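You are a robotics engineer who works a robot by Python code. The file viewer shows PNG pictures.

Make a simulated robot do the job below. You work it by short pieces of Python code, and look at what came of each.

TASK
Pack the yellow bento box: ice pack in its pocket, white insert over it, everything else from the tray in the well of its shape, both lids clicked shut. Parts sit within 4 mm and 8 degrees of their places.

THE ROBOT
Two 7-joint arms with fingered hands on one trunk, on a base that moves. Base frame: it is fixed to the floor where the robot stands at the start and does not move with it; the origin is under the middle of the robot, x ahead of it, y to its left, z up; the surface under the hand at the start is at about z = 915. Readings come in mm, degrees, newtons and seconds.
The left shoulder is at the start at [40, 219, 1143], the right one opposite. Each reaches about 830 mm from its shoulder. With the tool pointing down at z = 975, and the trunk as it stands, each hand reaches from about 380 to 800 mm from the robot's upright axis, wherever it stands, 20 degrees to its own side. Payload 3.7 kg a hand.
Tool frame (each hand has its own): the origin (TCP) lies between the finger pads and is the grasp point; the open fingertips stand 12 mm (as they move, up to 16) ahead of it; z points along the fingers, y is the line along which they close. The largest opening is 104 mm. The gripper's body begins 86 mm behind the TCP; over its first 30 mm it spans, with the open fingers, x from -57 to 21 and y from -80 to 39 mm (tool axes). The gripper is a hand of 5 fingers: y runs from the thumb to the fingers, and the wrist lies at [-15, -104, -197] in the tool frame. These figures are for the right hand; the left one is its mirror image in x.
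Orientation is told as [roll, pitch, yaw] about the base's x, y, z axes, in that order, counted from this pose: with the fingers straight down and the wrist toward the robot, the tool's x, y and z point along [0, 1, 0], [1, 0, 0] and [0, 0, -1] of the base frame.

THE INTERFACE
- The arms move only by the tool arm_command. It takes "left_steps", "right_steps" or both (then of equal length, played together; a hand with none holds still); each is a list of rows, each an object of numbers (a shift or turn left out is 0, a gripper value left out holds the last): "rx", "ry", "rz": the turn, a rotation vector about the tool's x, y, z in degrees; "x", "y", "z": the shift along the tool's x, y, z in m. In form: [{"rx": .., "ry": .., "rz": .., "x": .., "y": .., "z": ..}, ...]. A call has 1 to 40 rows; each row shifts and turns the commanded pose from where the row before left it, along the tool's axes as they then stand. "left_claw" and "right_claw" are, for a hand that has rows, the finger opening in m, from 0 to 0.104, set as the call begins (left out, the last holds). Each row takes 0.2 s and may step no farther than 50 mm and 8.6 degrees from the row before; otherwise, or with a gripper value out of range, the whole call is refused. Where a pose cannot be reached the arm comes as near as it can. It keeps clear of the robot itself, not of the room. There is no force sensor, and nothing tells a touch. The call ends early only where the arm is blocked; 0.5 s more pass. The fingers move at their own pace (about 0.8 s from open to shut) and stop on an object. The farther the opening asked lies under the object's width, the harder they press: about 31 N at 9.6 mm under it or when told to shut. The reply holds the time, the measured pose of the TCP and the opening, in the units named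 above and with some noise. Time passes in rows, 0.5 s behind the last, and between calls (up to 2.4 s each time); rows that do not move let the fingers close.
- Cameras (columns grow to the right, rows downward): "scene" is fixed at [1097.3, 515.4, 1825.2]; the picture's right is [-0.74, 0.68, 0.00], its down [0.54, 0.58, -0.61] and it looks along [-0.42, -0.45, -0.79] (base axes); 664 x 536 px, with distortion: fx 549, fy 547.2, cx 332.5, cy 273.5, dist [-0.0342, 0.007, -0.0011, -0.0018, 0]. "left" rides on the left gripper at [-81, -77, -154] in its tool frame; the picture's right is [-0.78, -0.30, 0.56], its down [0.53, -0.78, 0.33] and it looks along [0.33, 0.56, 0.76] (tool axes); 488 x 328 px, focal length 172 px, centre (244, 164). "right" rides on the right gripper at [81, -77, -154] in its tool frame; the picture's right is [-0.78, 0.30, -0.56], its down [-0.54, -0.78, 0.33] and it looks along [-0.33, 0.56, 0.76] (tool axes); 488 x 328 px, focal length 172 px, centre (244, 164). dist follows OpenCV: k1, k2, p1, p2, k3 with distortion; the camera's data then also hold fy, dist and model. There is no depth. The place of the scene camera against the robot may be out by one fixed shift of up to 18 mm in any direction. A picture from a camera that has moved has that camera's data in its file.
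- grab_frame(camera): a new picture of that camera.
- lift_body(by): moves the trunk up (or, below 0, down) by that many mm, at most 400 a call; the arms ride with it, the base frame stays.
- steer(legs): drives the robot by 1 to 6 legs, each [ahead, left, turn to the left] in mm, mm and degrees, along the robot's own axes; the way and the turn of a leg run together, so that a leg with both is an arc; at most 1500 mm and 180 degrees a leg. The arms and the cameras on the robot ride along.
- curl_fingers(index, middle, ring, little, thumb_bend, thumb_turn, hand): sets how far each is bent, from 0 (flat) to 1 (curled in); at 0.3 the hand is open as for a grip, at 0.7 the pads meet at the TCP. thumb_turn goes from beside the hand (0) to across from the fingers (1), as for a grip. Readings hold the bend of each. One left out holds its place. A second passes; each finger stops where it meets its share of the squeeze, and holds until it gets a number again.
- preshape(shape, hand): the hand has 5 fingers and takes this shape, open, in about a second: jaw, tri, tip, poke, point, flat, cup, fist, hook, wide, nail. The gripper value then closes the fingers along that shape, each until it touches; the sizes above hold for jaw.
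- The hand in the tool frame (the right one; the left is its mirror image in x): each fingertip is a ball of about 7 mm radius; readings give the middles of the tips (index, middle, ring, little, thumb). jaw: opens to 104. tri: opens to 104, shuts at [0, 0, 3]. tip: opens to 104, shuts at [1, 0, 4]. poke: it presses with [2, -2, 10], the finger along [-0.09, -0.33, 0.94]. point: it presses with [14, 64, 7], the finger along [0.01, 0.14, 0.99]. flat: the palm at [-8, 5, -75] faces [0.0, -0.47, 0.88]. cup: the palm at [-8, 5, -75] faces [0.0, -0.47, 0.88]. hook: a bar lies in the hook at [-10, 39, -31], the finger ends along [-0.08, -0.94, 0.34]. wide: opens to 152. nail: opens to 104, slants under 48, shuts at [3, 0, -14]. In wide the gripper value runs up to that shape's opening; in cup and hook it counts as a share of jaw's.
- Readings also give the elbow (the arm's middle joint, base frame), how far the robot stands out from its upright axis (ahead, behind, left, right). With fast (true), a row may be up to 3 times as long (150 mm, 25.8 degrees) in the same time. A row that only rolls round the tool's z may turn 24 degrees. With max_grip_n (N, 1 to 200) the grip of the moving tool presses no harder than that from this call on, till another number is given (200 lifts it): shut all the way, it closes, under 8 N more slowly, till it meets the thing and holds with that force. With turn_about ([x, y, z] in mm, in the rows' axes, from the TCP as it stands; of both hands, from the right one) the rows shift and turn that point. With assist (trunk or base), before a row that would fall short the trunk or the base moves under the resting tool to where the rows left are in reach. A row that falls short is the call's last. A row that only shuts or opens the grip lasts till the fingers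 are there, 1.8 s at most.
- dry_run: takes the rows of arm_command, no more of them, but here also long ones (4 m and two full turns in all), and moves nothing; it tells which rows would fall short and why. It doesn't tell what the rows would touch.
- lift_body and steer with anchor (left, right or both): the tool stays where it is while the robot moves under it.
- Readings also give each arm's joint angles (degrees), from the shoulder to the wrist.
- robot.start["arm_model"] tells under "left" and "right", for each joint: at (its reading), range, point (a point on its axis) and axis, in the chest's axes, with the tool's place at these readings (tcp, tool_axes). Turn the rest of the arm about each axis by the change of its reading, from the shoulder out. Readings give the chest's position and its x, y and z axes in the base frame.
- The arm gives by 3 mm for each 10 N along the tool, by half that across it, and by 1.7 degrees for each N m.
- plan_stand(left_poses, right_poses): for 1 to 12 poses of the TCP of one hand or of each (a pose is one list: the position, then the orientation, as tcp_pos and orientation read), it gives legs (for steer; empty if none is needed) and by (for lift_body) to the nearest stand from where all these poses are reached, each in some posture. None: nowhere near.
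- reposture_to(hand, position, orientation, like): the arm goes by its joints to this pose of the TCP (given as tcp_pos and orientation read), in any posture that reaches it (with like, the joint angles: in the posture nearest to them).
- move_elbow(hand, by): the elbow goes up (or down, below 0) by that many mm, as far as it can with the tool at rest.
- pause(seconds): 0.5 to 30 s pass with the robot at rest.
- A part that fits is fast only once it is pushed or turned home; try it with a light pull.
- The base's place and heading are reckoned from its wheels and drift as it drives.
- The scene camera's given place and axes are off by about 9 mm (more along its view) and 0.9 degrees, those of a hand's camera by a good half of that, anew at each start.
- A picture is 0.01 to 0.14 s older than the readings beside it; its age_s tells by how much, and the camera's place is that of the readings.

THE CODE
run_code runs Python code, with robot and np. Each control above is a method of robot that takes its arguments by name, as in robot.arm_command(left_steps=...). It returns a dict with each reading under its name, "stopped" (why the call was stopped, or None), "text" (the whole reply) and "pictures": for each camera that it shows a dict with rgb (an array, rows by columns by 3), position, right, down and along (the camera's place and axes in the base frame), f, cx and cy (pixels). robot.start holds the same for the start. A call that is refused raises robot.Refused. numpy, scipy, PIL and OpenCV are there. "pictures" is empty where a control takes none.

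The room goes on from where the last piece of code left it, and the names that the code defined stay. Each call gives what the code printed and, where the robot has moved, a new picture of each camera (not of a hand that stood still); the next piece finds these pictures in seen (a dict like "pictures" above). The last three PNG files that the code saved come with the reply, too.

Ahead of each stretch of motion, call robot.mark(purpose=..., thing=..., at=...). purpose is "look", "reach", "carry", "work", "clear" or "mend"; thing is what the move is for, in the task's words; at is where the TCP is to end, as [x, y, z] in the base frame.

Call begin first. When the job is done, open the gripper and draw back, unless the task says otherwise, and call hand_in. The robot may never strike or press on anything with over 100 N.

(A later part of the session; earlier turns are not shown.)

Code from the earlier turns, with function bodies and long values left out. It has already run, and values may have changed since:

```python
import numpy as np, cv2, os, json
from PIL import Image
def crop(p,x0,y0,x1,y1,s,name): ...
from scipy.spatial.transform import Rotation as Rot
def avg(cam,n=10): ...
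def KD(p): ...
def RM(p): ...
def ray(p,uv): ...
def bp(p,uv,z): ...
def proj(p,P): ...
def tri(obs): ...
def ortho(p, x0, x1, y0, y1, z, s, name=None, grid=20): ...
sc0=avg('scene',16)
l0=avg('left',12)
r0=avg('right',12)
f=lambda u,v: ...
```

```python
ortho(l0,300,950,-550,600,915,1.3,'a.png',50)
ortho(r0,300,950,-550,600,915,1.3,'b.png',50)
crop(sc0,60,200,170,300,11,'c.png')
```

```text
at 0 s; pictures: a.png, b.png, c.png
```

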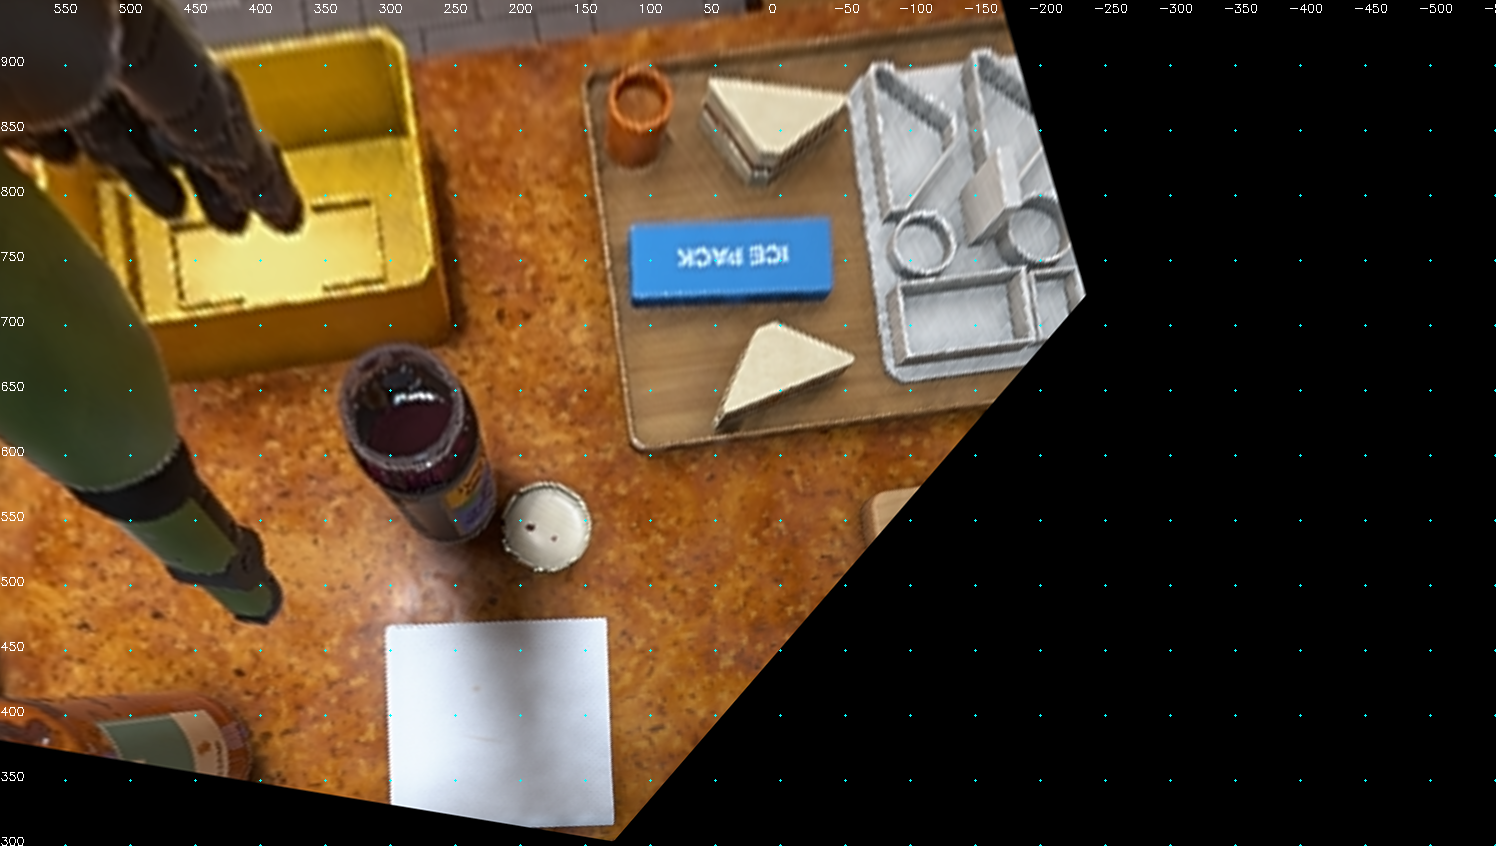

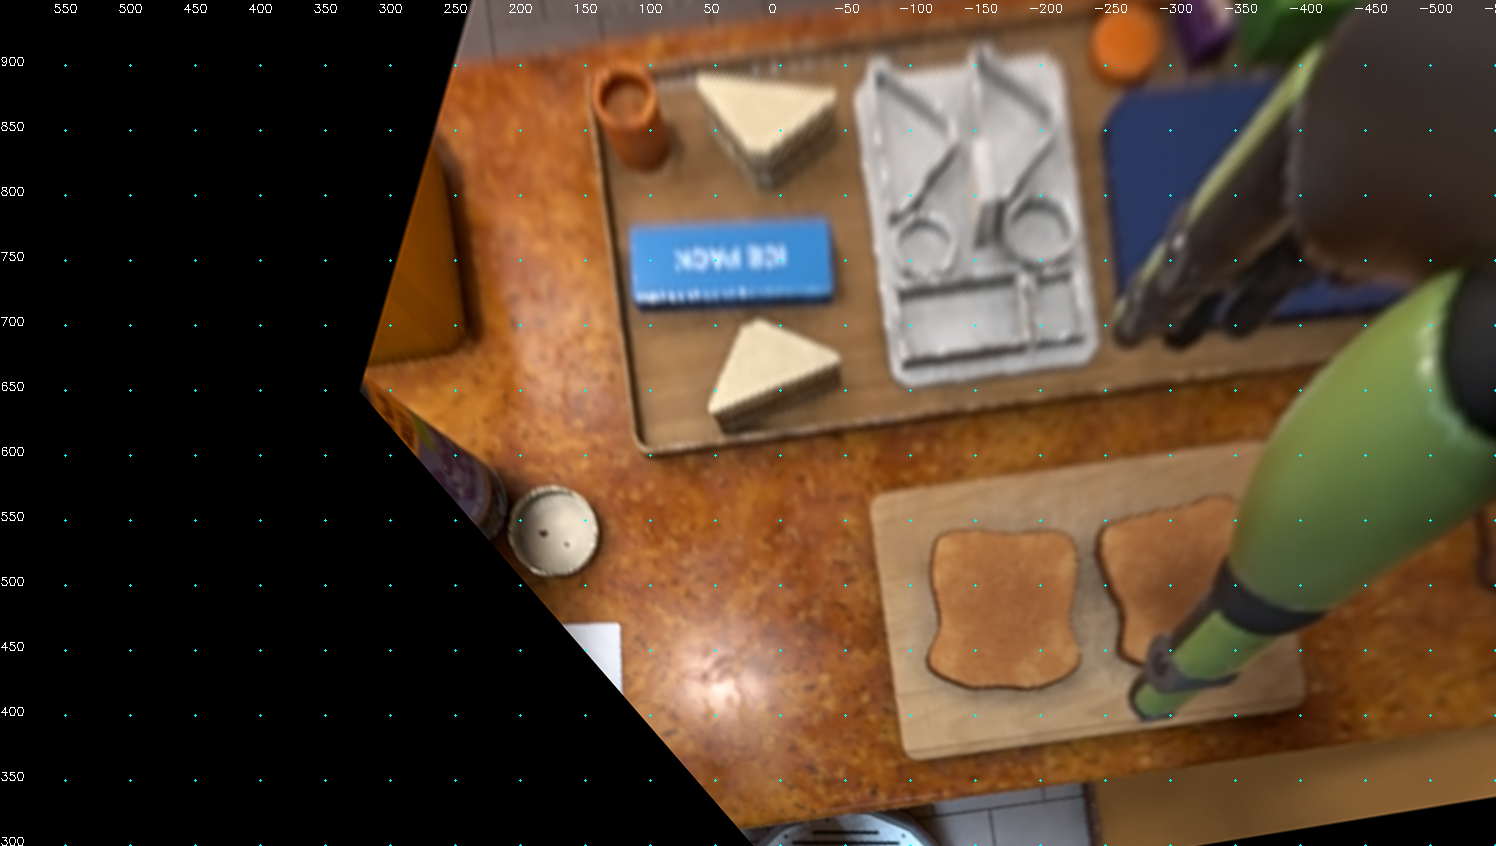

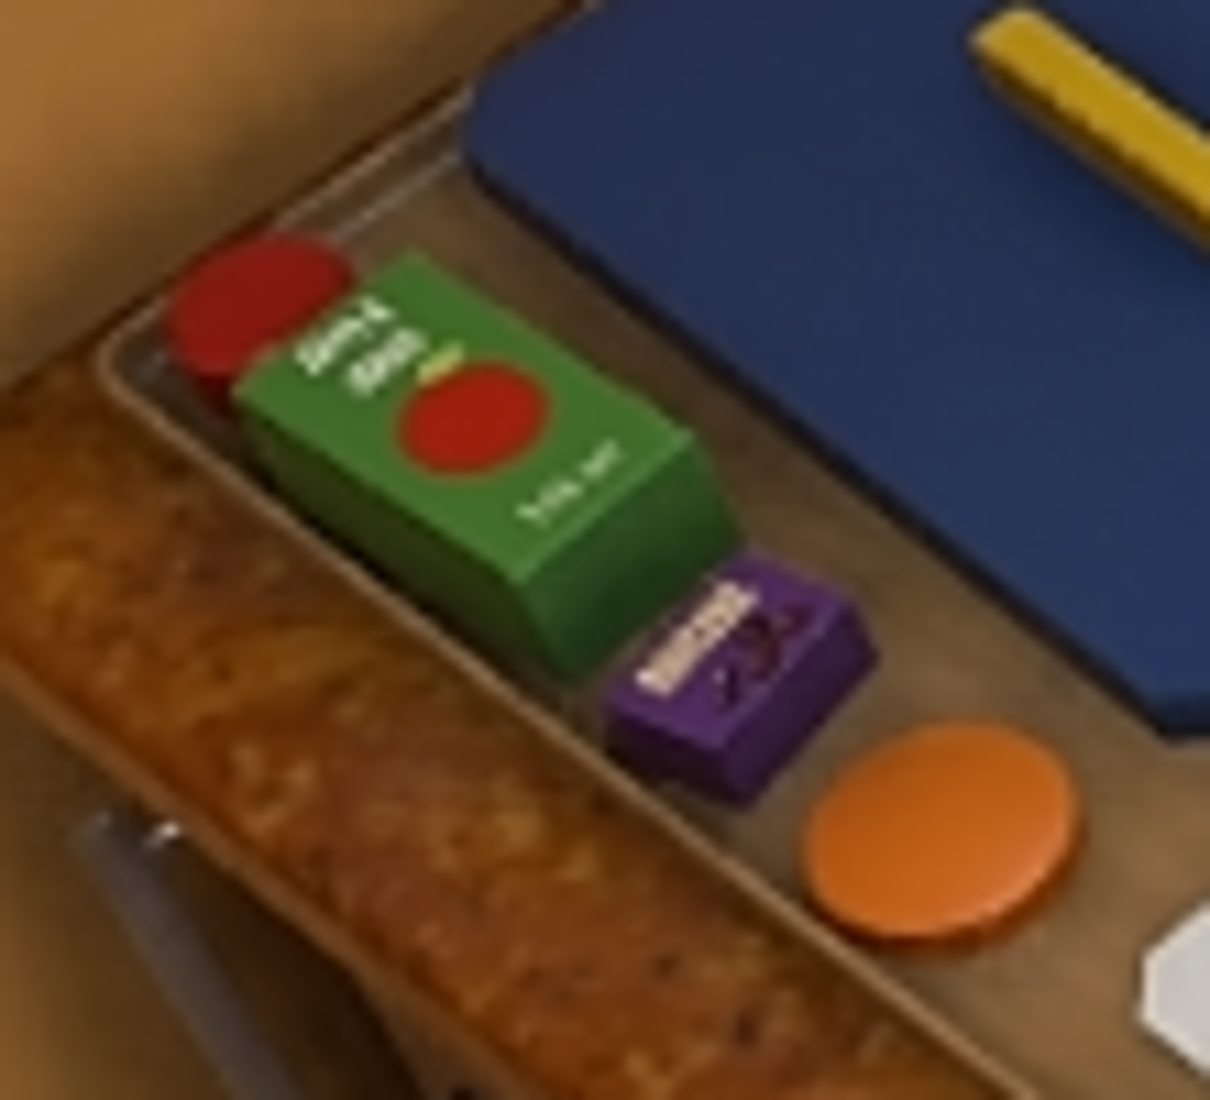

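```python
from scipy.optimize import least_squares
ZC=915.
def orthov(p,x0,x1,y0,y1,z,s):
    xs=np.arange(x1,x0,-1/s); ys=np.arange(y1,y0,-1/s)
    X,Y=np.meshgrid(xs,ys,indexing='ij')
    P=np.c_[X.ravel(),Y.ravel(),np.full(X.size,z)]
    c=(P-p['position'])@RM(p).T
    K,D=KD(p); zz=np.maximum(c[:,2],1e-3); a=c[:,0]/zz; b=c[:,1]/zz; r2=a*a+b*b
    if np.any(D):
        r2=np.minimum(r2,2); k=1+D[0]*r2+D[1]*r2*r2
        a,b=a*k+2*D[2]*a*b+D[3]*(r2+2*a*a), b*k+D[2]*(r2+2*b*b)+2*D[3]*a*b
    u=(K[0,0]*a+K[0,2]).reshape(X.shape).astype(np.float32); v=(K[1,1]*b+K[1,2]).reshape(X.shape).astype(np.float32)
    h,w=p['rgb'].shape[:2]
    ok=(u>1)&(u<w-2)&(v>1)&(v<h-2)&(c[:,2].reshape(X.shape)>1)
    u=np.clip(u,-5,w+5); v=np.clip(v,-5,h+5)
    return cv2.remap(p['rgb'],u,v,cv2.INTER_CUBIC),ok
def hp(im,s1=1.3,s2=9):
    g=np.log(im.astype(np.float32)[...,:2].mean(2)+10)
    return cv2.GaussianBlur(g,(0,0),s1)-cv2.GaussianBlur(g,(0,0),s2)
def cmask(im):
    h=cv2.cvtColor(cv2.GaussianBlur(im,(0,0),1.5),cv2.COLOR_RGB2HSV)
    return (h[...,0]>=5)&(h[...,0]<=19)&(h[...,1]>110)&(h[...,2]>60)
TH=np.radians(8.5)
def c2b(u,v): return np.array([u*np.cos(TH)-v*np.sin(TH),u*np.sin(TH)+v*np.cos(TH)])
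def b2c(x,y): return np.array([x*np.cos(TH)+y*np.sin(TH),-x*np.sin(TH)+y*np.cos(TH)])
EXT=(230,1010,-560,700)
def freemask():
    x0,x1,y0,y1=EXT
    X,Y=np.meshgrid(np.arange(x1,x0,-1.),np.arange(y1,y0,-1.),indexing='ij')
    U,V=b2c(X,Y); m=(U>322)&(U<922)&(V>-615)
    def ex(poly):
        t=np.zeros(m.shape,np.uint8); cv2.fillPoly(t,[np.array([[y1-y,x1-x] for x,y in poly],np.int32)],1); return t>0
    m&=~ex([(585,112),(895,158),(1000,-510),(680,-545)])
    m&=~ex([(350,-100),(570,-65),(615,-385),(400,-420)])
    m&=~ex([(635,495),(810,522),(850,260),(675,235)])
    return m
FM=freemask()
def match(p,q,half=18,srch=20,step=18,thr=0.7,z=ZC,fm=None):
    fm=FM if fm is None else fm
    x0,x1,y0,y1=EXT
    A,oa=orthov(p,*EXT,z,1); B,ob=orthov(q,*EXT,z,1)
    ma=(oa&cmask(A)&fm).astype(np.float32); mb=(ob&cmask(B)).astype(np.float32)
    k=(2*half+1,)*2; ma=cv2.blur(ma,k); mb=cv2.blur(mb,k); oa2=cv2.blur(oa.astype(np.float32),(2*half+9,)*2)
    a=hp(A); b=hp(B); out=[]; M=half+srch
    for r in range(M,a.shape[0]-M,step):
        for c in range(M,a.shape[1]-M,step):
            if ma[r,c]<0.95 or oa2[r,c]<0.999 or mb[r,c]<0.6: continue
            res=cv2.matchTemplate(b[r-M:r+M+1,c-M:c+M+1],a[r-half:r+half+1,c-half:c+half+1],cv2.TM_CCOEFF_NORMED)
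            _,mx,_,(j,i)=cv2.minMaxLoc(res)
            if mx<thr or i in(0,2*srch) or j in (0,2*srch): continue
            if mb[r+i-srch,c+j-srch]<0.95: continue
            di=0.5*(res[i-1,j]-res[i+1,j])/(res[i-1,j]-2*mx+res[i+1,j]); dj=0.5*(res[i,j-1]-res[i,j+1])/(res[i,j-1]-2*mx+res[i,j+1])
            out.append([x1-r,y1-c,x1-(r+i+di-srch),y1-(c+j+dj-srch),mx])
    out=np.array(out).reshape(-1,5)
    if len(out)==0: return np.zeros((0,2)),np.zeros((0,2)),out
    zz=np.full(len(out),z)
    return proj(p,np.c_[out[:,:2],zz]),proj(q,np.c_[out[:,2:4],zz]),out
def adj(p,d):
    # d: shift (base) mm, rotvec (camera axes) deg
    q=dict(p); R=Rot.from_rotvec(np.radians(d[3:6])).as_matrix().T@RM(p)
    q['position']=p['position']+d[:3]; q['right'],q['down'],q['along']=R; return q
cams=[sc0,l0,r0]; cur=cams
for it in range(2):
    Ms=[]
    for i,j in [(1,0),(2,0),(1,2)]:
        a,b,o=match(cur[i],cur[j],srch=20 if it==0 else 6); Ms.append((i,j,a,b)); print(i,j,len(o),np.median(o[:,2:4]-o[:,:2],0))
    def res(x):
        cs=[adj(c,x[6*i:6*i+6]) for i,c in enumerate(cams)]
        r=[(bp(cs[i],a,ZC)-bp(cs[j],b,ZC))[:,:2].ravel()/0.7 for i,j,a,b in Ms]
        sig=np.array([10,10,12,.6,.6,.6]+[3,3,3,.35,.35,.35]*2)
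        return np.concatenate(r+[x/sig])
    s=least_squares(res,np.zeros(18),loss='soft_l1'); print(s.x.reshape(3,6), np.median(np.abs(s.fun))*0.7)
    cur=[adj(c,s.x[6*i:6*i+6]) for i,c in enumerate(cams)]
SC,L0,R0=cur
```

```text
1 0 224 [-6.  -7.5]
2 0 150 [ 1.02 -0.94]
1 2 92 [ -5.05 -10.61]
[[ -0.04  -3.18 -17.53   0.22   0.3    1.08]
 [ -3.13  -3.52  -2.69   0.27  -0.26  -0.23]
 [  3.14   4.88  -0.27   0.22  -0.19   0.14]] 0.11923321269927101
1 0 219 [-0.02  0.01]
2 0 154 [0.04 0.01]
1 2 96 [-0.   -0.05]
[[  2.98  -1.28 -13.28   0.23   0.29   1.08]
 [ -3.36  -3.44  -0.71   0.28  -0.26  -0.23]
 [  2.64   3.89   1.69   0.21  -0.16   0.13]] 0.08279361525123008
at 0 s; pictures: none, as the robot has not moved
```

```python
sa=lambda u,v:(50+(u+.5)/4-.5,150+(v+.5)/4-.5)      # first scene crop
sb=lambda u,v:(330+(u+.5)/5-.5,330+(v+.5)/5-.5)
lb=lambda u,v:(180+(u+.5)/5-.5,(v+.5)/5-.5)
rc=lambda u,v:(80+(u+.5)/6-.5,(v+.5)/6-.5)
sd=lambda u,v:(60+(u+.5)/11-.5,200+(v+.5)/11-.5)
def T(n,*o):
    X,e=tri(o); print(n,X,'uv',b2c(*X[:2]),np.abs(e).max()); return X
T('ice fr',(SC,sa(866,597)),(L0,lb(917,311)),(R0,rc(731,565)))
T('ice nr',(SC,sa(945,536)),(L0,lb(1000,361)),(R0,rc(682,628)))
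T('ice nl',(SC,sa(1155,708)),(L0,lb(704,574)),(R0,rc(350,402)))
T('ice fl',(SC,sa(1078,775)),(L0,lb(643,518)),(R0,rc(425,337)))
T('sA r',(SC,sa(1021,445)),(L0,lb(1137,392)),(R0,rc(645,708)))
T('sA l',(SC,sa(1200,510)),(L0,lb(960,600)),(R0,rc(360,613)))
T('sB r',(SC,sa(733,663)),(L0,lb(828,219)),(R0,rc(818,470)))
T('sB l',(SC,sa(845,814)),(L0,lb(642,346)),(R0,rc(655,316)))
T('cup top',(SC,sa(945,853)),(L0,lb(576,418)),(R0,rc(538,241)))
T('cuplid top',(SC,sd(940,830)),(R0,rc(1133,684)))
T('juice apple',(SC,sd(473,417)),(R0,rc(1308,773)))
T('box fr1',(SC,sb(106,434)),(L0,lb(325,568)))
T('box fr2',(SC,sb(115,477)),(L0,lb(302,567)))
T('box nr1',(SC,sb(352,127)),(L0,lb(437,712)))
T('box nr2',(SC,sb(401,123)),(L0,lb(428,748)))
T('pocket fr',(SC,sb(275,490)),(L0,lb(350,703)))
T('pocket nr',(SC,sb(380,357)),(L0,lb(399,765)))
T('jam top',(SC,(270+648/3.5,1012/3.5)),(L0,lb(488,890)))
T('handle',(SC,sa(708,447)),(L0,lb(1168,62)),(R0,rc(944,672)))
T('juicewell nl',(SC,sa(955,422)),(L0,lb(1240,320)),(R0,rc(735,783)))
T('juicewell fl',(SC,sa(884,485)),(L0,lb(1112,276)),(R0,rc(780,703)))
def TR(o): return Rot.from_euler('xyz',o,degrees=True).as_matrix()@np.array([[0,1,0],[1,0,0],[0,0,-1.]])
def over(p,pts,x0,y0,x1,y1,s,name,rad=None,lines=None):
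    im=np.array(Image.fromarray(p['rgb'][y0:y1,x0:x1]).resize((int((x1-x0)*s),int((y1-y0)*s)),Image.BICUBIC))
    f=lambda P:((proj(p,P)-[x0,y0]+.5)*s-.5)
    if pts is not None and len(pts):
      for P,uv in zip(np.array(pts).reshape(-1,3),f(pts)):
        r=2 if rad is None else rad*p['f']*s/np.dot(P-p['position'],p['along'])
        cv2.circle(im,tuple(np.round(uv).astype(int)),int(r),(0,255,255),1,cv2.LINE_AA)
    for Ln in (lines or []):
        cv2.polylines(im,[np.round(f(Ln)*16).astype(np.int32)],False,(255,0,255),1,cv2.LINE_AA,4)
    if name: Image.fromarray(im).save(name)
    return im
st=robot.start
tipsW=lambda st,h:np.array(st[h+'_tcp_pos'])+np.array(st[h+'_fingertips'])@TR(st[h+'_orientation']).T
over(R0,tipsW(st,'right'),200,120,340,290,6,'a.png',7)
over(L0,tipsW(st,'left'),160,110,300,280,6,'b.png',7)
over(SC,np.r_[tipsW(st,'left'),tipsW(st,'right')],280,60,540,280,5,'c.png',7);
```

```text
ice fr [767.93 -32.4  931.77] uv [ 754.7  -145.56] 0.1
ice nr [715.63 -33.14 932.84] uv [ 702.87 -138.55] 0.3
ice nl [710.1  111.93 931.03] uv [718.85   5.74] 0.4
ice fl [762.33 115.06 932.69] uv [770.97   1.11] 0.2
sA r [655.95 -41.9  946.62] uv [ 642.56 -138.4 ] 0.3
sA l [619.    50.64 945.33] uv [619.68 -41.41] 0.3
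sB r [843.19 -37.87 946.04] uv [ 828.33 -162.09] 0.7
sB l [856.4   61.09 944.29] uv [856.02 -66.17] 0.5
cup top [837.92 110.96 949.14] uv [845.12 -14.11] 0.2
cuplid top [ 907.36 -253.72  928.62] uv [ 859.89 -385.05] 0.2
juice apple [ 923.41 -383.05  953.09] uv [ 856.65 -515.33] 0.2
box fr1 [836.09 271.01 979.93] uv [866.97 144.46] 0.1
box fr2 [845.57 283.45 983.4 ] uv [878.18 155.35] 0.5
box nr1 [696.56 250.78 981.3 ] uv [725.98 145.07] 0.0
box nr2 [682.44 262.22 980.45] uv [713.7  158.47] 0.6
pocket fr [790.21 308.92 921.41] uv [827.19 188.73] 0.5
pocket nr [728.28 298.95 919.61] uv [764.47 188.02] 0.5
jam top [ 564.76  250.67 1048.8 ] uv [595.61 164.44] 0.5
handle [ 775.44 -141.93  957.28] uv [ 745.94 -254.99] 0.5
juicewell nl [663.65 -87.03 933.06] uv [ 643.5  -184.17] 0.8
juicewell fl [717.3  -82.67 931.26] uv [ 697.21 -187.79] 1.1
at 0 s; pictures: a.png, b.png, c.png
```

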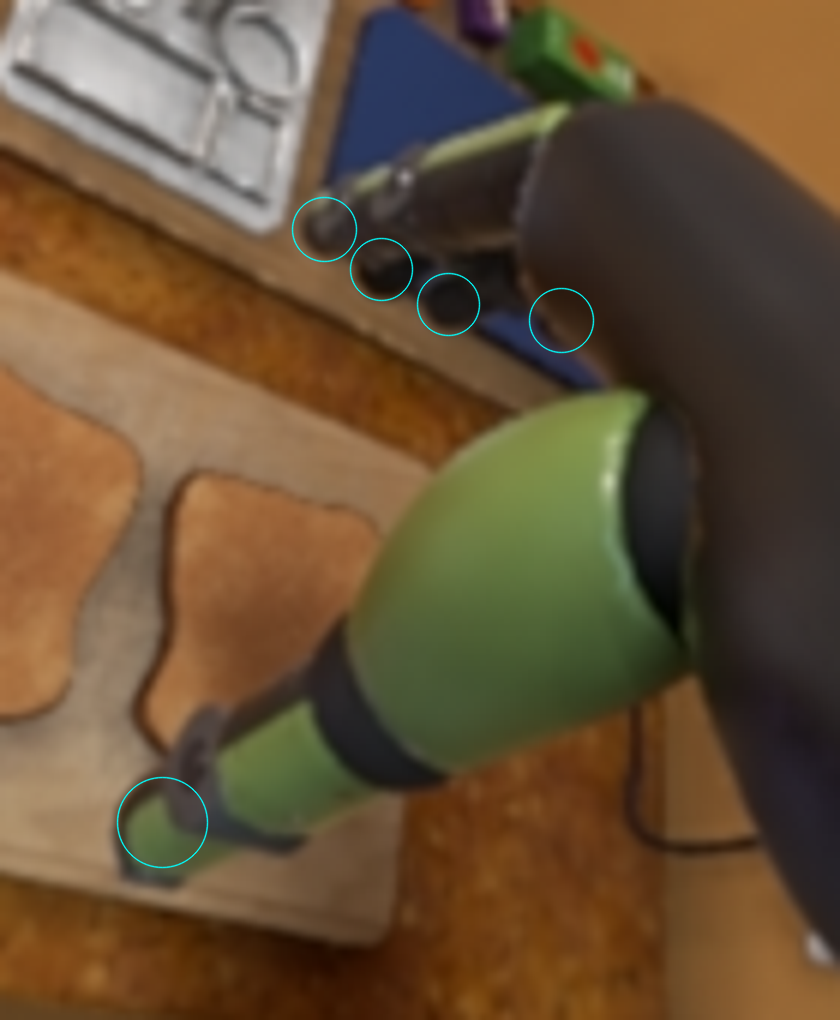

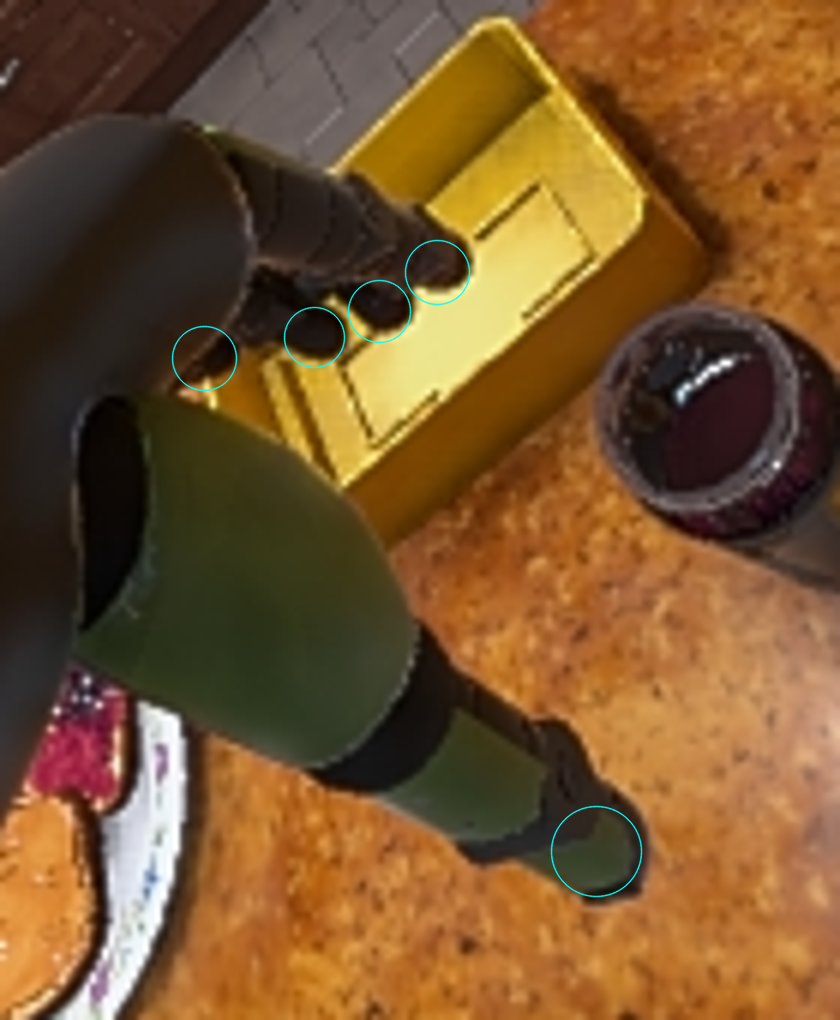

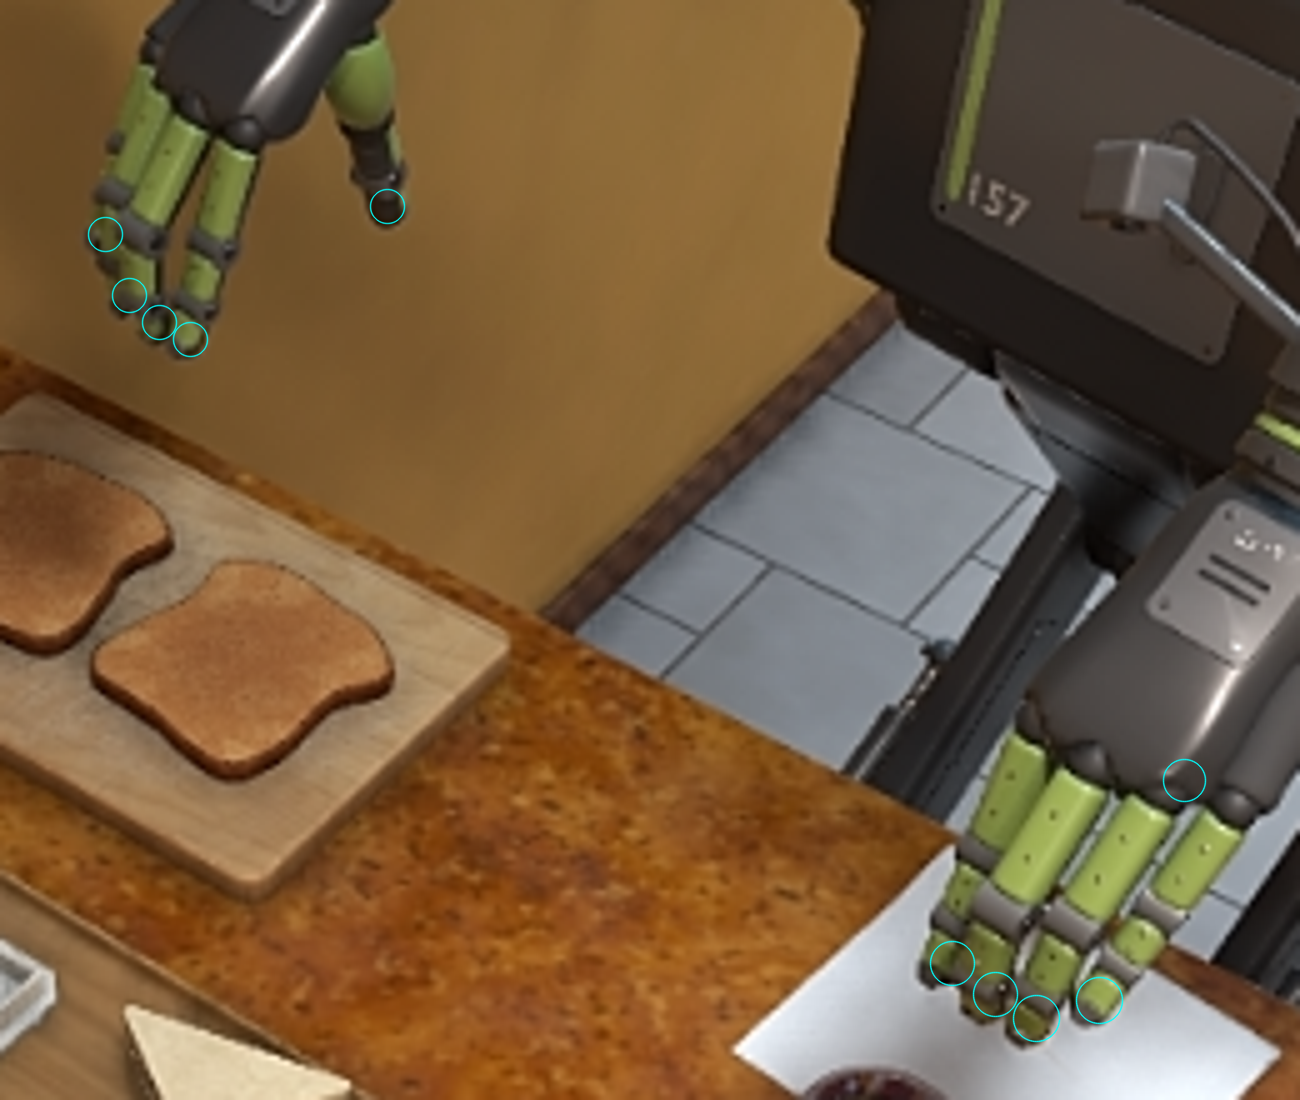

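```python
def rot2(a): a=np.radians(a); return np.array([[np.cos(a),-np.sin(a)],[np.sin(a),np.cos(a)]])
def top(p,c,ang,hu,hv,z,s,name=None,grid=10,lines=None,lab=20):
    # local frame at c (base xy), turned by ang; up=+u, left=+v
    us=hu-(np.arange(int(2*hu*s)))/s; vs=hv-(np.arange(int(2*hv*s)))/s
    U,V=np.meshgrid(us,vs,indexing='ij')
    XY=np.c_[U.ravel(),V.ravel()]@rot2(ang).T+np.array(c[:2])
    uv=proj(p,np.c_[XY,np.full(len(XY),z)]).reshape(U.shape+(2,)).astype(np.float32)
    im=cv2.remap(p['rgb'],np.clip(uv[...,0],-9,999),np.clip(uv[...,1],-9,999),cv2.INTER_CUBIC)
    if grid:
        for u in np.arange(-(hu//grid)*grid,hu+1,grid):
            r=int(round((hu-u)*s))
            if u%lab==0: cv2.putText(im,str(int(u)),(0,r+4),0,0.4,(255,255,255),1)
            for v in np.arange(-(hv//grid)*grid,hv+1,grid):
                cv2.circle(im,(int(round((hv-v)*s)),r),1 if (u or v) else 3,(0,255,255) if (u%50 or v%50) else (255,0,0),-1)
        for v in np.arange(-(hv//lab)*lab,hv+1,lab):
            cv2.putText(im,str(int(v)),(int(round((hv-v)*s))-10,12),0,0.4,(255,255,255),1)
    for Ln in (lines or []):
        Ln=np.array(Ln)[:,:2]
        cv2.polylines(im,[np.round(np.c_[(hv-Ln[:,1])*s,(hu-Ln[:,0])*s]*16).astype(np.int32)],False,(255,0,255),1,cv2.LINE_AA,4)
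    if name: Image.fromarray(im).save(name)
    return im
def save(ims,name,ax=1): Image.fromarray(np.concatenate(ims,ax)).save(name)
save([top(p,(775.4,-142),6.5,130,90,931.5,4) for p in (SC,L0)],'a.png')
top(SC,c2b(796,266),8.5,100,140,981,5,'b.png')
save([top(SC,c2b(850,-490),8.5,60,150,z,5) for z in (953,938)],'c.png',0)
```

```text
at 0 s; pictures: a.png, b.png, c.png
```

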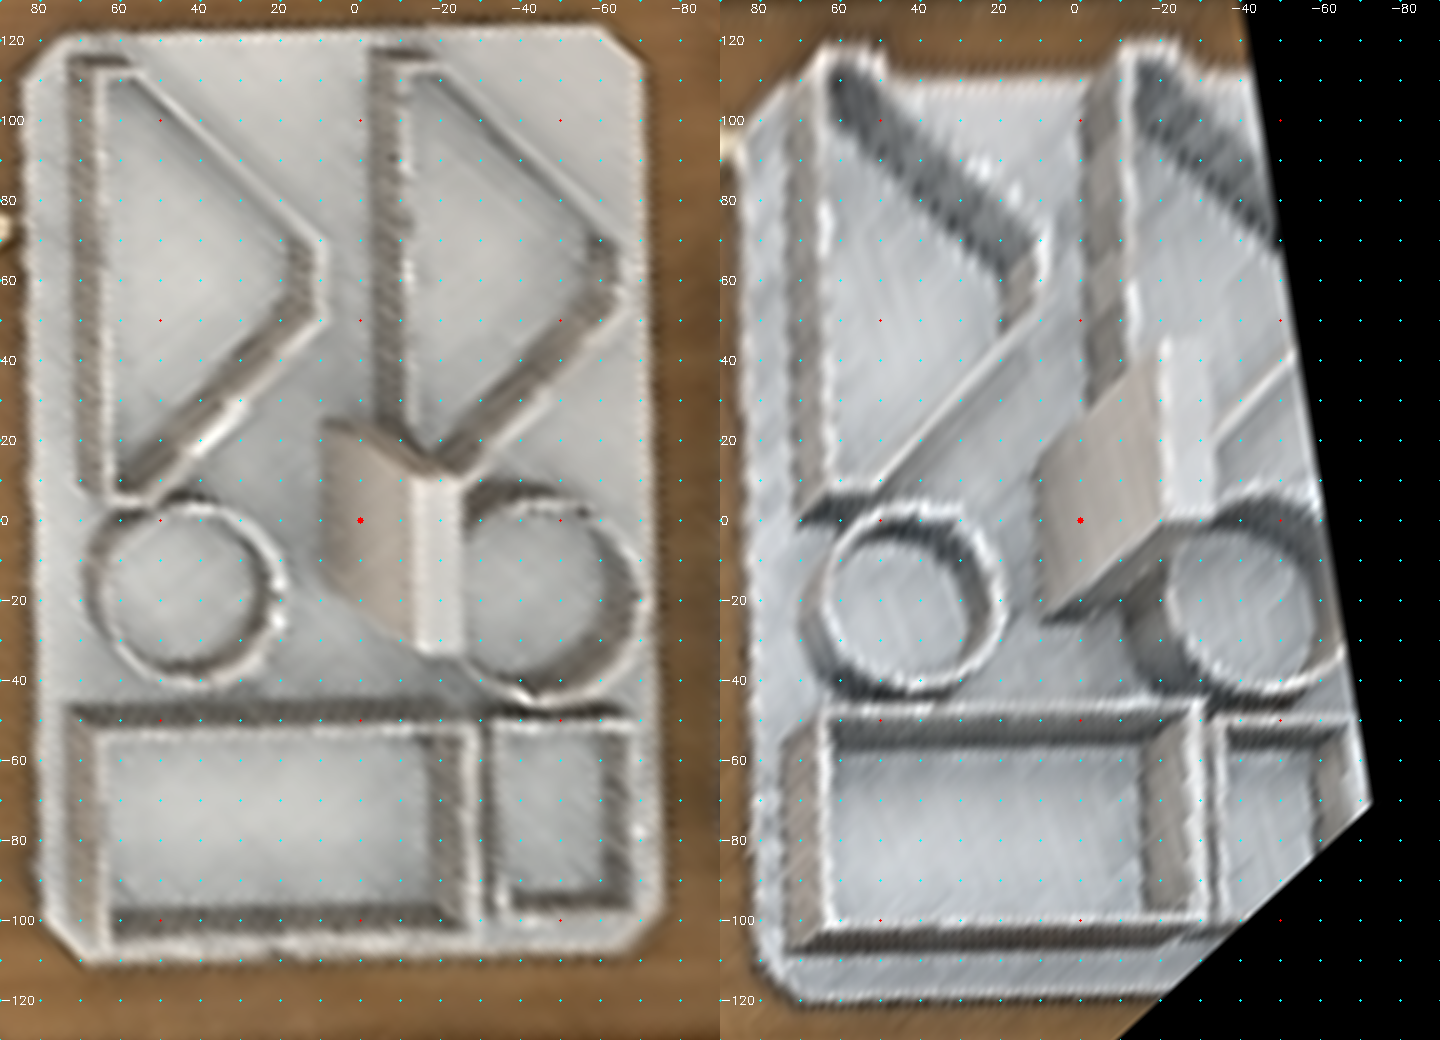

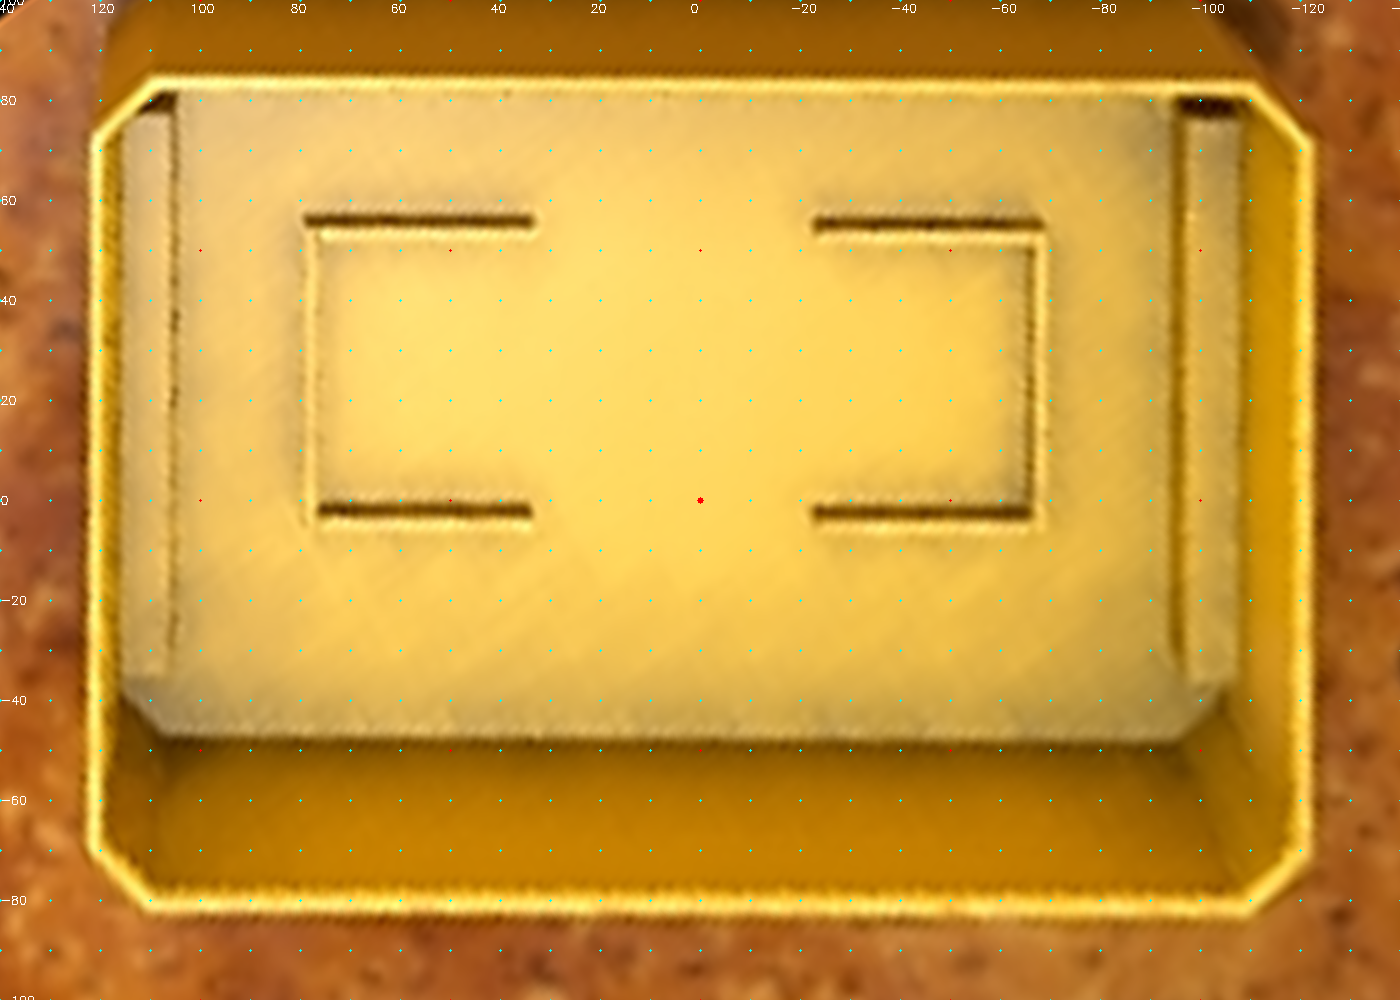

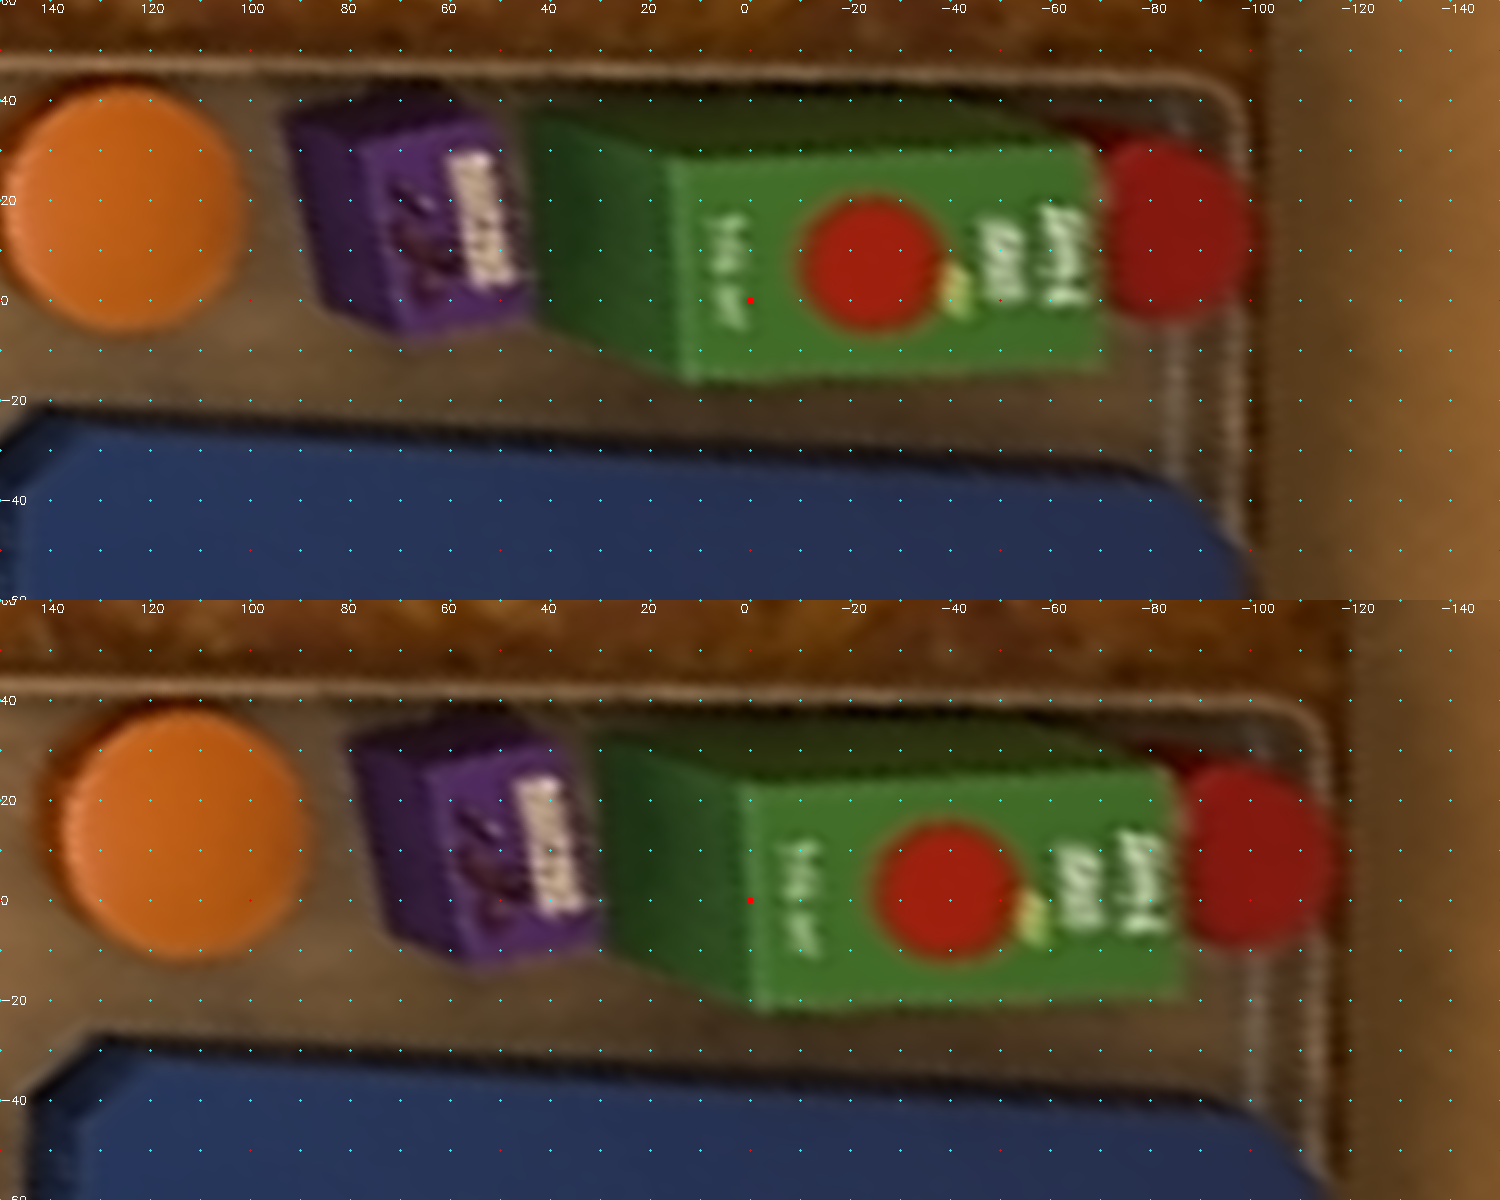

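```python
AM=robot.start['arm_model']
def rod(a,t):
    K=np.array([[0,-a[2],a[1]],[a[2],0,-a[0]],[-a[1],a[0],0]]); return np.eye(3)+np.sin(t)*K+(1-np.cos(t))*K@K
AX={h:np.array(AM[h]['axis'])/np.linalg.norm(AM[h]['axis'],axis=1,keepdims=True) for h in AM}
PT={h:np.array(AM[h]['point']) for h in AM}
def fk(h,q,jac=False):
    m=AM[h]; R=np.eye(3); t=np.zeros(3); pts=[]; axs=[]
    for i in range(7):
        p=PT[h][i]; a=AX[h][i]; pts.append(R@p+t); axs.append(R@a)
        Ri=rod(a,np.radians(q[i]-m['at'][i])); t=t+R@(p-Ri@p); R=R@Ri
    P=R@np.array(m['tcp'])+t; RR=R@np.array(m['tool_axes']).T; pts=np.array(pts)
    if jac:
        axs=np.array(axs); return P,RR,pts,np.r_[np.cross(axs,P-pts).T,axs.T*200]
    return P,RR,pts
def ik(h,P,R,q0,n=60,mar=4):
    q=np.array(q0,float); rg=np.array(AM[h]['range']); mid=rg.mean(1); hw=(rg[:,1]-rg[:,0])/2
    for k in range(n):
        p,r,pts,J=fk(h,q,True); e=np.r_[P-p,Rot.from_matrix(R@r.T).as_rotvec()*200]
        Ji=J.T@np.linalg.inv(J@J.T+np.eye(6)*(100 if k<n-10 else 10))
        g=-((q-mid)/hw)**5*0.15*(k<n-10)
        dq=Ji@e+(np.eye(7)-Ji@J)@g
        dq*=min(1,0.3/np.abs(dq).max()); q=np.clip(q+np.degrees(dq),rg[:,0]+mar,rg[:,1]-mar)
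    p,r,pts=fk(h,q); return q,np.linalg.norm(np.r_[P-p,Rot.from_matrix(R@r.T).as_rotvec()*200]),pts
Rz=lambda a:Rot.from_euler('z',a,degrees=True).as_matrix()
def HR(yaw,roll=0,pitch=0):
    # roll>0: right hand leans to its index side (little finger lifts); pitch>0: hand leans back to the thumb side
    return Rz(yaw)@Rot.from_euler('y',-pitch,degrees=True).as_matrix()@Rot.from_euler('x',-roll,degrees=True).as_matrix()@TR([0,0,0])
print(HR(0,30)@[0,0,-100], HR(0,0,20)@[0,0,-100])
poses=dict(ice=(737,-69,930,-6,0),iceP=(796,266,930,0,0),ins=(746,-255,948,89,0),insP=(796,266,962,0,0),insH=(796,266,1040,0,0),
 cup=(845,-14,945,45,0),cupP=(750,287,962,90,0),che=(858,-586,935,0,30),cheP=(838,284,952,70,30),rai=(862,-443,934,9,0),raiP=(744,340,951,90,0),
 jui=(857,-517,945,1,0),juiP=(814,343,962,90,0),sB=(818,-107,940,-16,0),s1=(832,208,958,0,0),sA=(655,-84,940,193,0),clid=(860,-385,928,10,0),lid=(725,-480,945,-3,0))
def test(u,v,hd,lift,verbose=False):
    C=np.array([u,v,1143+lift]); Rc=Rz(hd); bad=[]
    for n,(a,b,z,yw,rl) in poses.items():
        P=Rc.T@(np.array([a,b,z])-C); R=Rc.T@HR(yw,rl)
        best=None
        for q0 in (AM['right']['at'],[70,30,-50,50,-90,70,-60]):
            q,e,pts=ik('right',P,R,q0)
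            if best is None or e<best[1]: best=(q,e,pts)
            if e<0.5: break
        q,e,pts=best
        if verbose: print(n,round(e,1),q.round(),'elbow',(Rc@pts[3]+C).round(),'wrist',(Rc@pts[5]+C).round())
        if e>1: bad.append((n,round(e)))
    return bad
for s_ in [(148,-22,45,0),(148,-22,55,0),(148,-80,45,0),(148,-80,55,0),(148,-80,55,60),(148,-120,55,40),(148,-150,35,40)]:
    print(s_,test(*s_))
```

```text
[ 0.  50.  86.6] [-34.2    0.    93.97]
(148, -22, 45, 0) [('ins', 285), ('cup', 3), ('cupP', 135), ('che', 49), ('rai', 101), ('raiP', 155), ('jui', 123), ('juiP', 259), ('clid', 54), ('lid', 30)]
(148, -22, 55, 0) [('ins', 291), ('cup', 2), ('cupP', 110), ('che', 88), ('rai', 124), ('raiP', 115), ('jui', 155), ('juiP', 220), ('clid', 76), ('lid', 101)]
(148, -80, 45, 0) [('ins', 258), ('cupP', 169), ('cheP', 18), ('rai', 48), ('raiP', 219), ('jui', 62), ('juiP', 323), ('clid', 3)]
(148, -80, 55, 0) [('ins', 255), ('cupP', 122), ('rai', 70), ('raiP', 145), ('jui', 86), ('juiP', 244), ('clid', 24), ('lid', 88)]
(148, -80, 55, 60) [('ins', 278), ('cupP', 130), ('rai', 76), ('raiP', 159), ('jui', 93), ('juiP', 277), ('clid', 23), ('lid', 26)]
(148, -120, 55, 40) [('ins', 249), ('cupP', 148), ('rai', 35), ('raiP', 186), ('jui', 50), ('juiP', 305), ('lid', 7)]
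(148, -150, 35, 40) [('iceP', 72), ('ins', 226), ('insP', 69), ('insH', 69), ('cupP', 215), ('cheP', 227), ('raiP', 250), ('juiP', 308), ('s1', 50)]
at 0 s; pictures: none, as the robot has not moved
```

```python
def ikall(h,P,R,mar=4):
    # analytic-ish: many seeds
    out=[]
    for q3 in (-80,-40):
      for w in ([-90,70,-60],[-90,70,60],[-90,70,-150],[90,-70,60],[90,-70,-60],[90,-70,150]):
        q,e,pts=ik(h,P,R,[70,30,q3,60]+w,n=40,mar=mar); out.append((e,q,pts))
    return out
for P in ([600,-219,-200],[450,-400,-200],[650,-50,-200]):
  print(P)
  for yw in range(-150,181,30):
    o=ikall('right',np.array(P,float),HR(yw))
    s=''
    for sg in (1,-1):
        c=[x for x in o if x[1][5]*sg>0]; b=min(c,key=lambda x:round(x[0])) if c else None
        s+=(' %4d %s'%(b[0],b[1].round().astype(int)) if b else ' none').ljust(48)
    print(yw,s)
```

```text
[600, -219, -200]
-150    51 [  92   -3 -105    6  -88  111  -25]         53 [  92   -3  -99    6   86 -111  155]      
-120    11 [  92   -2 -111   15  -96  111  -48]         16 [  91   -2 -104   16   77 -111  132]      
-90     0 [ 100   14 -114   56  -98  102  -52]          0 [  97   15 -106   56   75 -105  127]      
-60     0 [ 102   25 -111   76 -111   91  -68]          0 [  96   26 -101   76   62  -96  109]      
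-30     0 [  98   36 -103   88 -120   78  -93]          0 [ 90  37 -92  88  54 -84  84]             
0     0 [  94   45  -96   90 -116   62 -126]          0 [ 85  45 -83  90  59 -68  50]             
30     1 [  51   23  -16   83 -136   91  168]          0 [ 79  46 -74  83  78 -60   6]             
60     0 [ 82  42 -77  66 -76  66 140]                 0 [ 76  40 -65  66  97 -71 -39]             
90     0 [ 86  29 -80  40 -62  86 100]                 0 [ 81  28 -64  40 104 -91 -78]             
120    20 [ 90  10 -79   6 -69 110  62]                20 [  89   10  -69    6  101 -111 -118]      
150    44 [ 91   6 -86   6 -72 111  36]                45 [  89   15  -76   23  100 -110 -135]      
180    60 [ 93  10 -93  23 -78 110  15]                63 [  92   10  -89   23   98 -111 -159]      
[450, -400, -200]
-150     0 [ 109   45 -125   75  -75  111   -7]         15 [ 113   43 -131   75  109 -108  168]      
-120     0 [ 110   50 -121   90  -92  109  -25]          0 [ 108   50 -118   90   87 -111  155]      
-90     0 [ 107   59 -113  105 -110  105  -48]          0 [ 102   60 -106  105   67 -109  131]      
-60     0 [  97   70 -100  115 -124   96  -76]          0 [ 90  70 -91 115  54 -98 103]             
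-30     0 [  87   80  -87  119 -126   77 -107]          0 [ 81  80 -81 119  54 -78  72]             
0     0 [  81   86  -81  114 -110   58 -146]          0 [ 76  86 -76 114  70 -58  33]             
30     0 [ 68  85 -67 103 -82  55 165]                 0 [ 71  85 -70 103  98 -55 -15]             
60     0 [ 71  78 -68  88 -64  71 125]                 0 [ 66  78 -61  88 114 -72 -54]             
90     0 [ 83  68 -81  73 -56  89  95]                 0 [ 71  67 -62  73 117 -94 -82]             
120     0 [ 91  58 -94  61 -55 105  67]                 0 [  82   58  -77   61  118 -109 -110]      
150     3 [ 101   49 -113   57  -54  111   38]         11 [  98   50 -108   57  124 -111 -141]      
180     5 [ 107   44 -126   62  -60  111   13]         12 [ 106   44 -122   62  118 -111 -167]      
[650, -50, -200]
-150    87 [ 94 -16 -95   6 -89 111 -10]                93 [  93  -16  -93    6   87 -111  160]      
-120    66 [  92  -19  -91    6 -112  109  -40]         66 [  92  -19  -87    6   63 -108  139]      
-90    55 [  91  -19 -101    6 -112  104  -67]         55 [  91  -19 -101    6   67 -104  113]      
-60     0 [  93  -12 -105   27 -111   92  -81]          0 [ 90 -12 -93  27  56 -94  98]             
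-30     0 [  97    4 -105   57 -114   78  -92]          0 [ 91   5 -92  57  55 -84  84]             
0     0 [  95   15 -101   67 -114   63 -119]          0 [ 87  15 -86  67  56 -70  57]             
30     0 [  91   19  -94   64  -98   52 -162]          0 [ 83  19 -78  64  70 -60  16]             
60     0 [ 85  14 -78  46 -81  62 146]                 0 [ 81  13 -68  46  89 -67 -33]             
90    19 [ 89  -3 -75   6 -68  85  97]                19 [ 88  -3 -62   6  98 -85 -82]             
120    60 [ 89  -5 -59   6 -88 100  74]                60 [  88   -5  -56    6   89 -100 -106]      
150    87 [ 90  -7 -60   6 -96 111  49]                87 [  90   -7  -61    6   86 -111 -131]      
180    91 [ 92 -11 -72   6 -97 111  21]                91 [  93  -11  -83    6   97 -111 -158]
at 0 s; pictures: none, as the robot has not moved
```

```python
def test(u,v,hd,lift,verbose=False):
    C=np.array([u,v,1143+lift]); Rc=Rz(hd); bad=[]
    for n,(a,b,z,yw,rl) in poses.items():
        P=Rc.T@(np.array([a,b,z])-C); R=Rc.T@HR(yw,rl)
        best=None
        for q0 in ([80,45,-80,70,70,-70,30],[80,45,-80,70,110,-90,-90],[80,45,-80,70,60,-90,100]):
            q,e,pts=ik('right',P,R,q0)
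            if best is None or e<best[1]: best=(q,e,pts)
            if e<0.5: break
        q,e,pts=best
        if verbose: print(n,round(e,1),q.round(),'elbow',(Rc@pts[3]+C).round(),'wrist',(Rc@pts[5]+C).round())
        if e>1: bad.append((n,round(e)))
    return bad
for hd in (45,55,65,75):
  for v in (-22,-70,-120):
    print(hd,v,test(148,v,hd,0),'| lift 50',test(148,v,hd,50))
```

```text
45 -22 [('juiP', 25)] | lift 50 [('juiP', 26)]
45 -70 [('juiP', 57)] | lift 50 [('juiP', 60)]
45 -120 [('iceP', 10), ('insP', 9), ('insH', 13), ('cupP', 2), ('raiP', 42), ('juiP', 91)] | lift 50 [('iceP', 10), ('insP', 7), ('insH', 12), ('cupP', 2), ('raiP', 46), ('juiP', 86)]
55 -22 [('lid', 74)] | lift 50 [('lid', 38)]
55 -70 [('juiP', 18), ('lid', 70)] | lift 50 [('juiP', 20), ('lid', 23)]
55 -120 [('juiP', 53), ('lid', 58)] | lift 50 [('juiP', 55)]
65 -22 [('lid', 153)] | lift 50 []
65 -70 [('lid', 159)] | lift 50 []
65 -120 [('juiP', 17), ('lid', 154)] | lift 50 [('juiP', 19)]
75 -22 [('ice', 10), ('ins', 67), ('jui', 16), ('clid', 73), ('lid', 237)] | lift 50 [('ins', 66), ('jui', 19), ('lid', 79)]
75 -70 [('ins', 61), ('che', 29), ('rai', 65), ('jui', 2), ('clid', 69), ('lid', 242)] | lift 50 [('ins', 58), ('che', 23), ('rai', 59), ('jui', 3), ('lid', 44)]
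75 -120 [('ins', 45), ('che', 6), ('rai', 79), ('jui', 84), ('clid', 51), ('lid', 236)] | lift 50 [('ins', 41), ('rai', 50), ('jui', 68), ('clid', 22), ('lid', 7)]
at 0 s; pictures: none, as the robot has not moved
```

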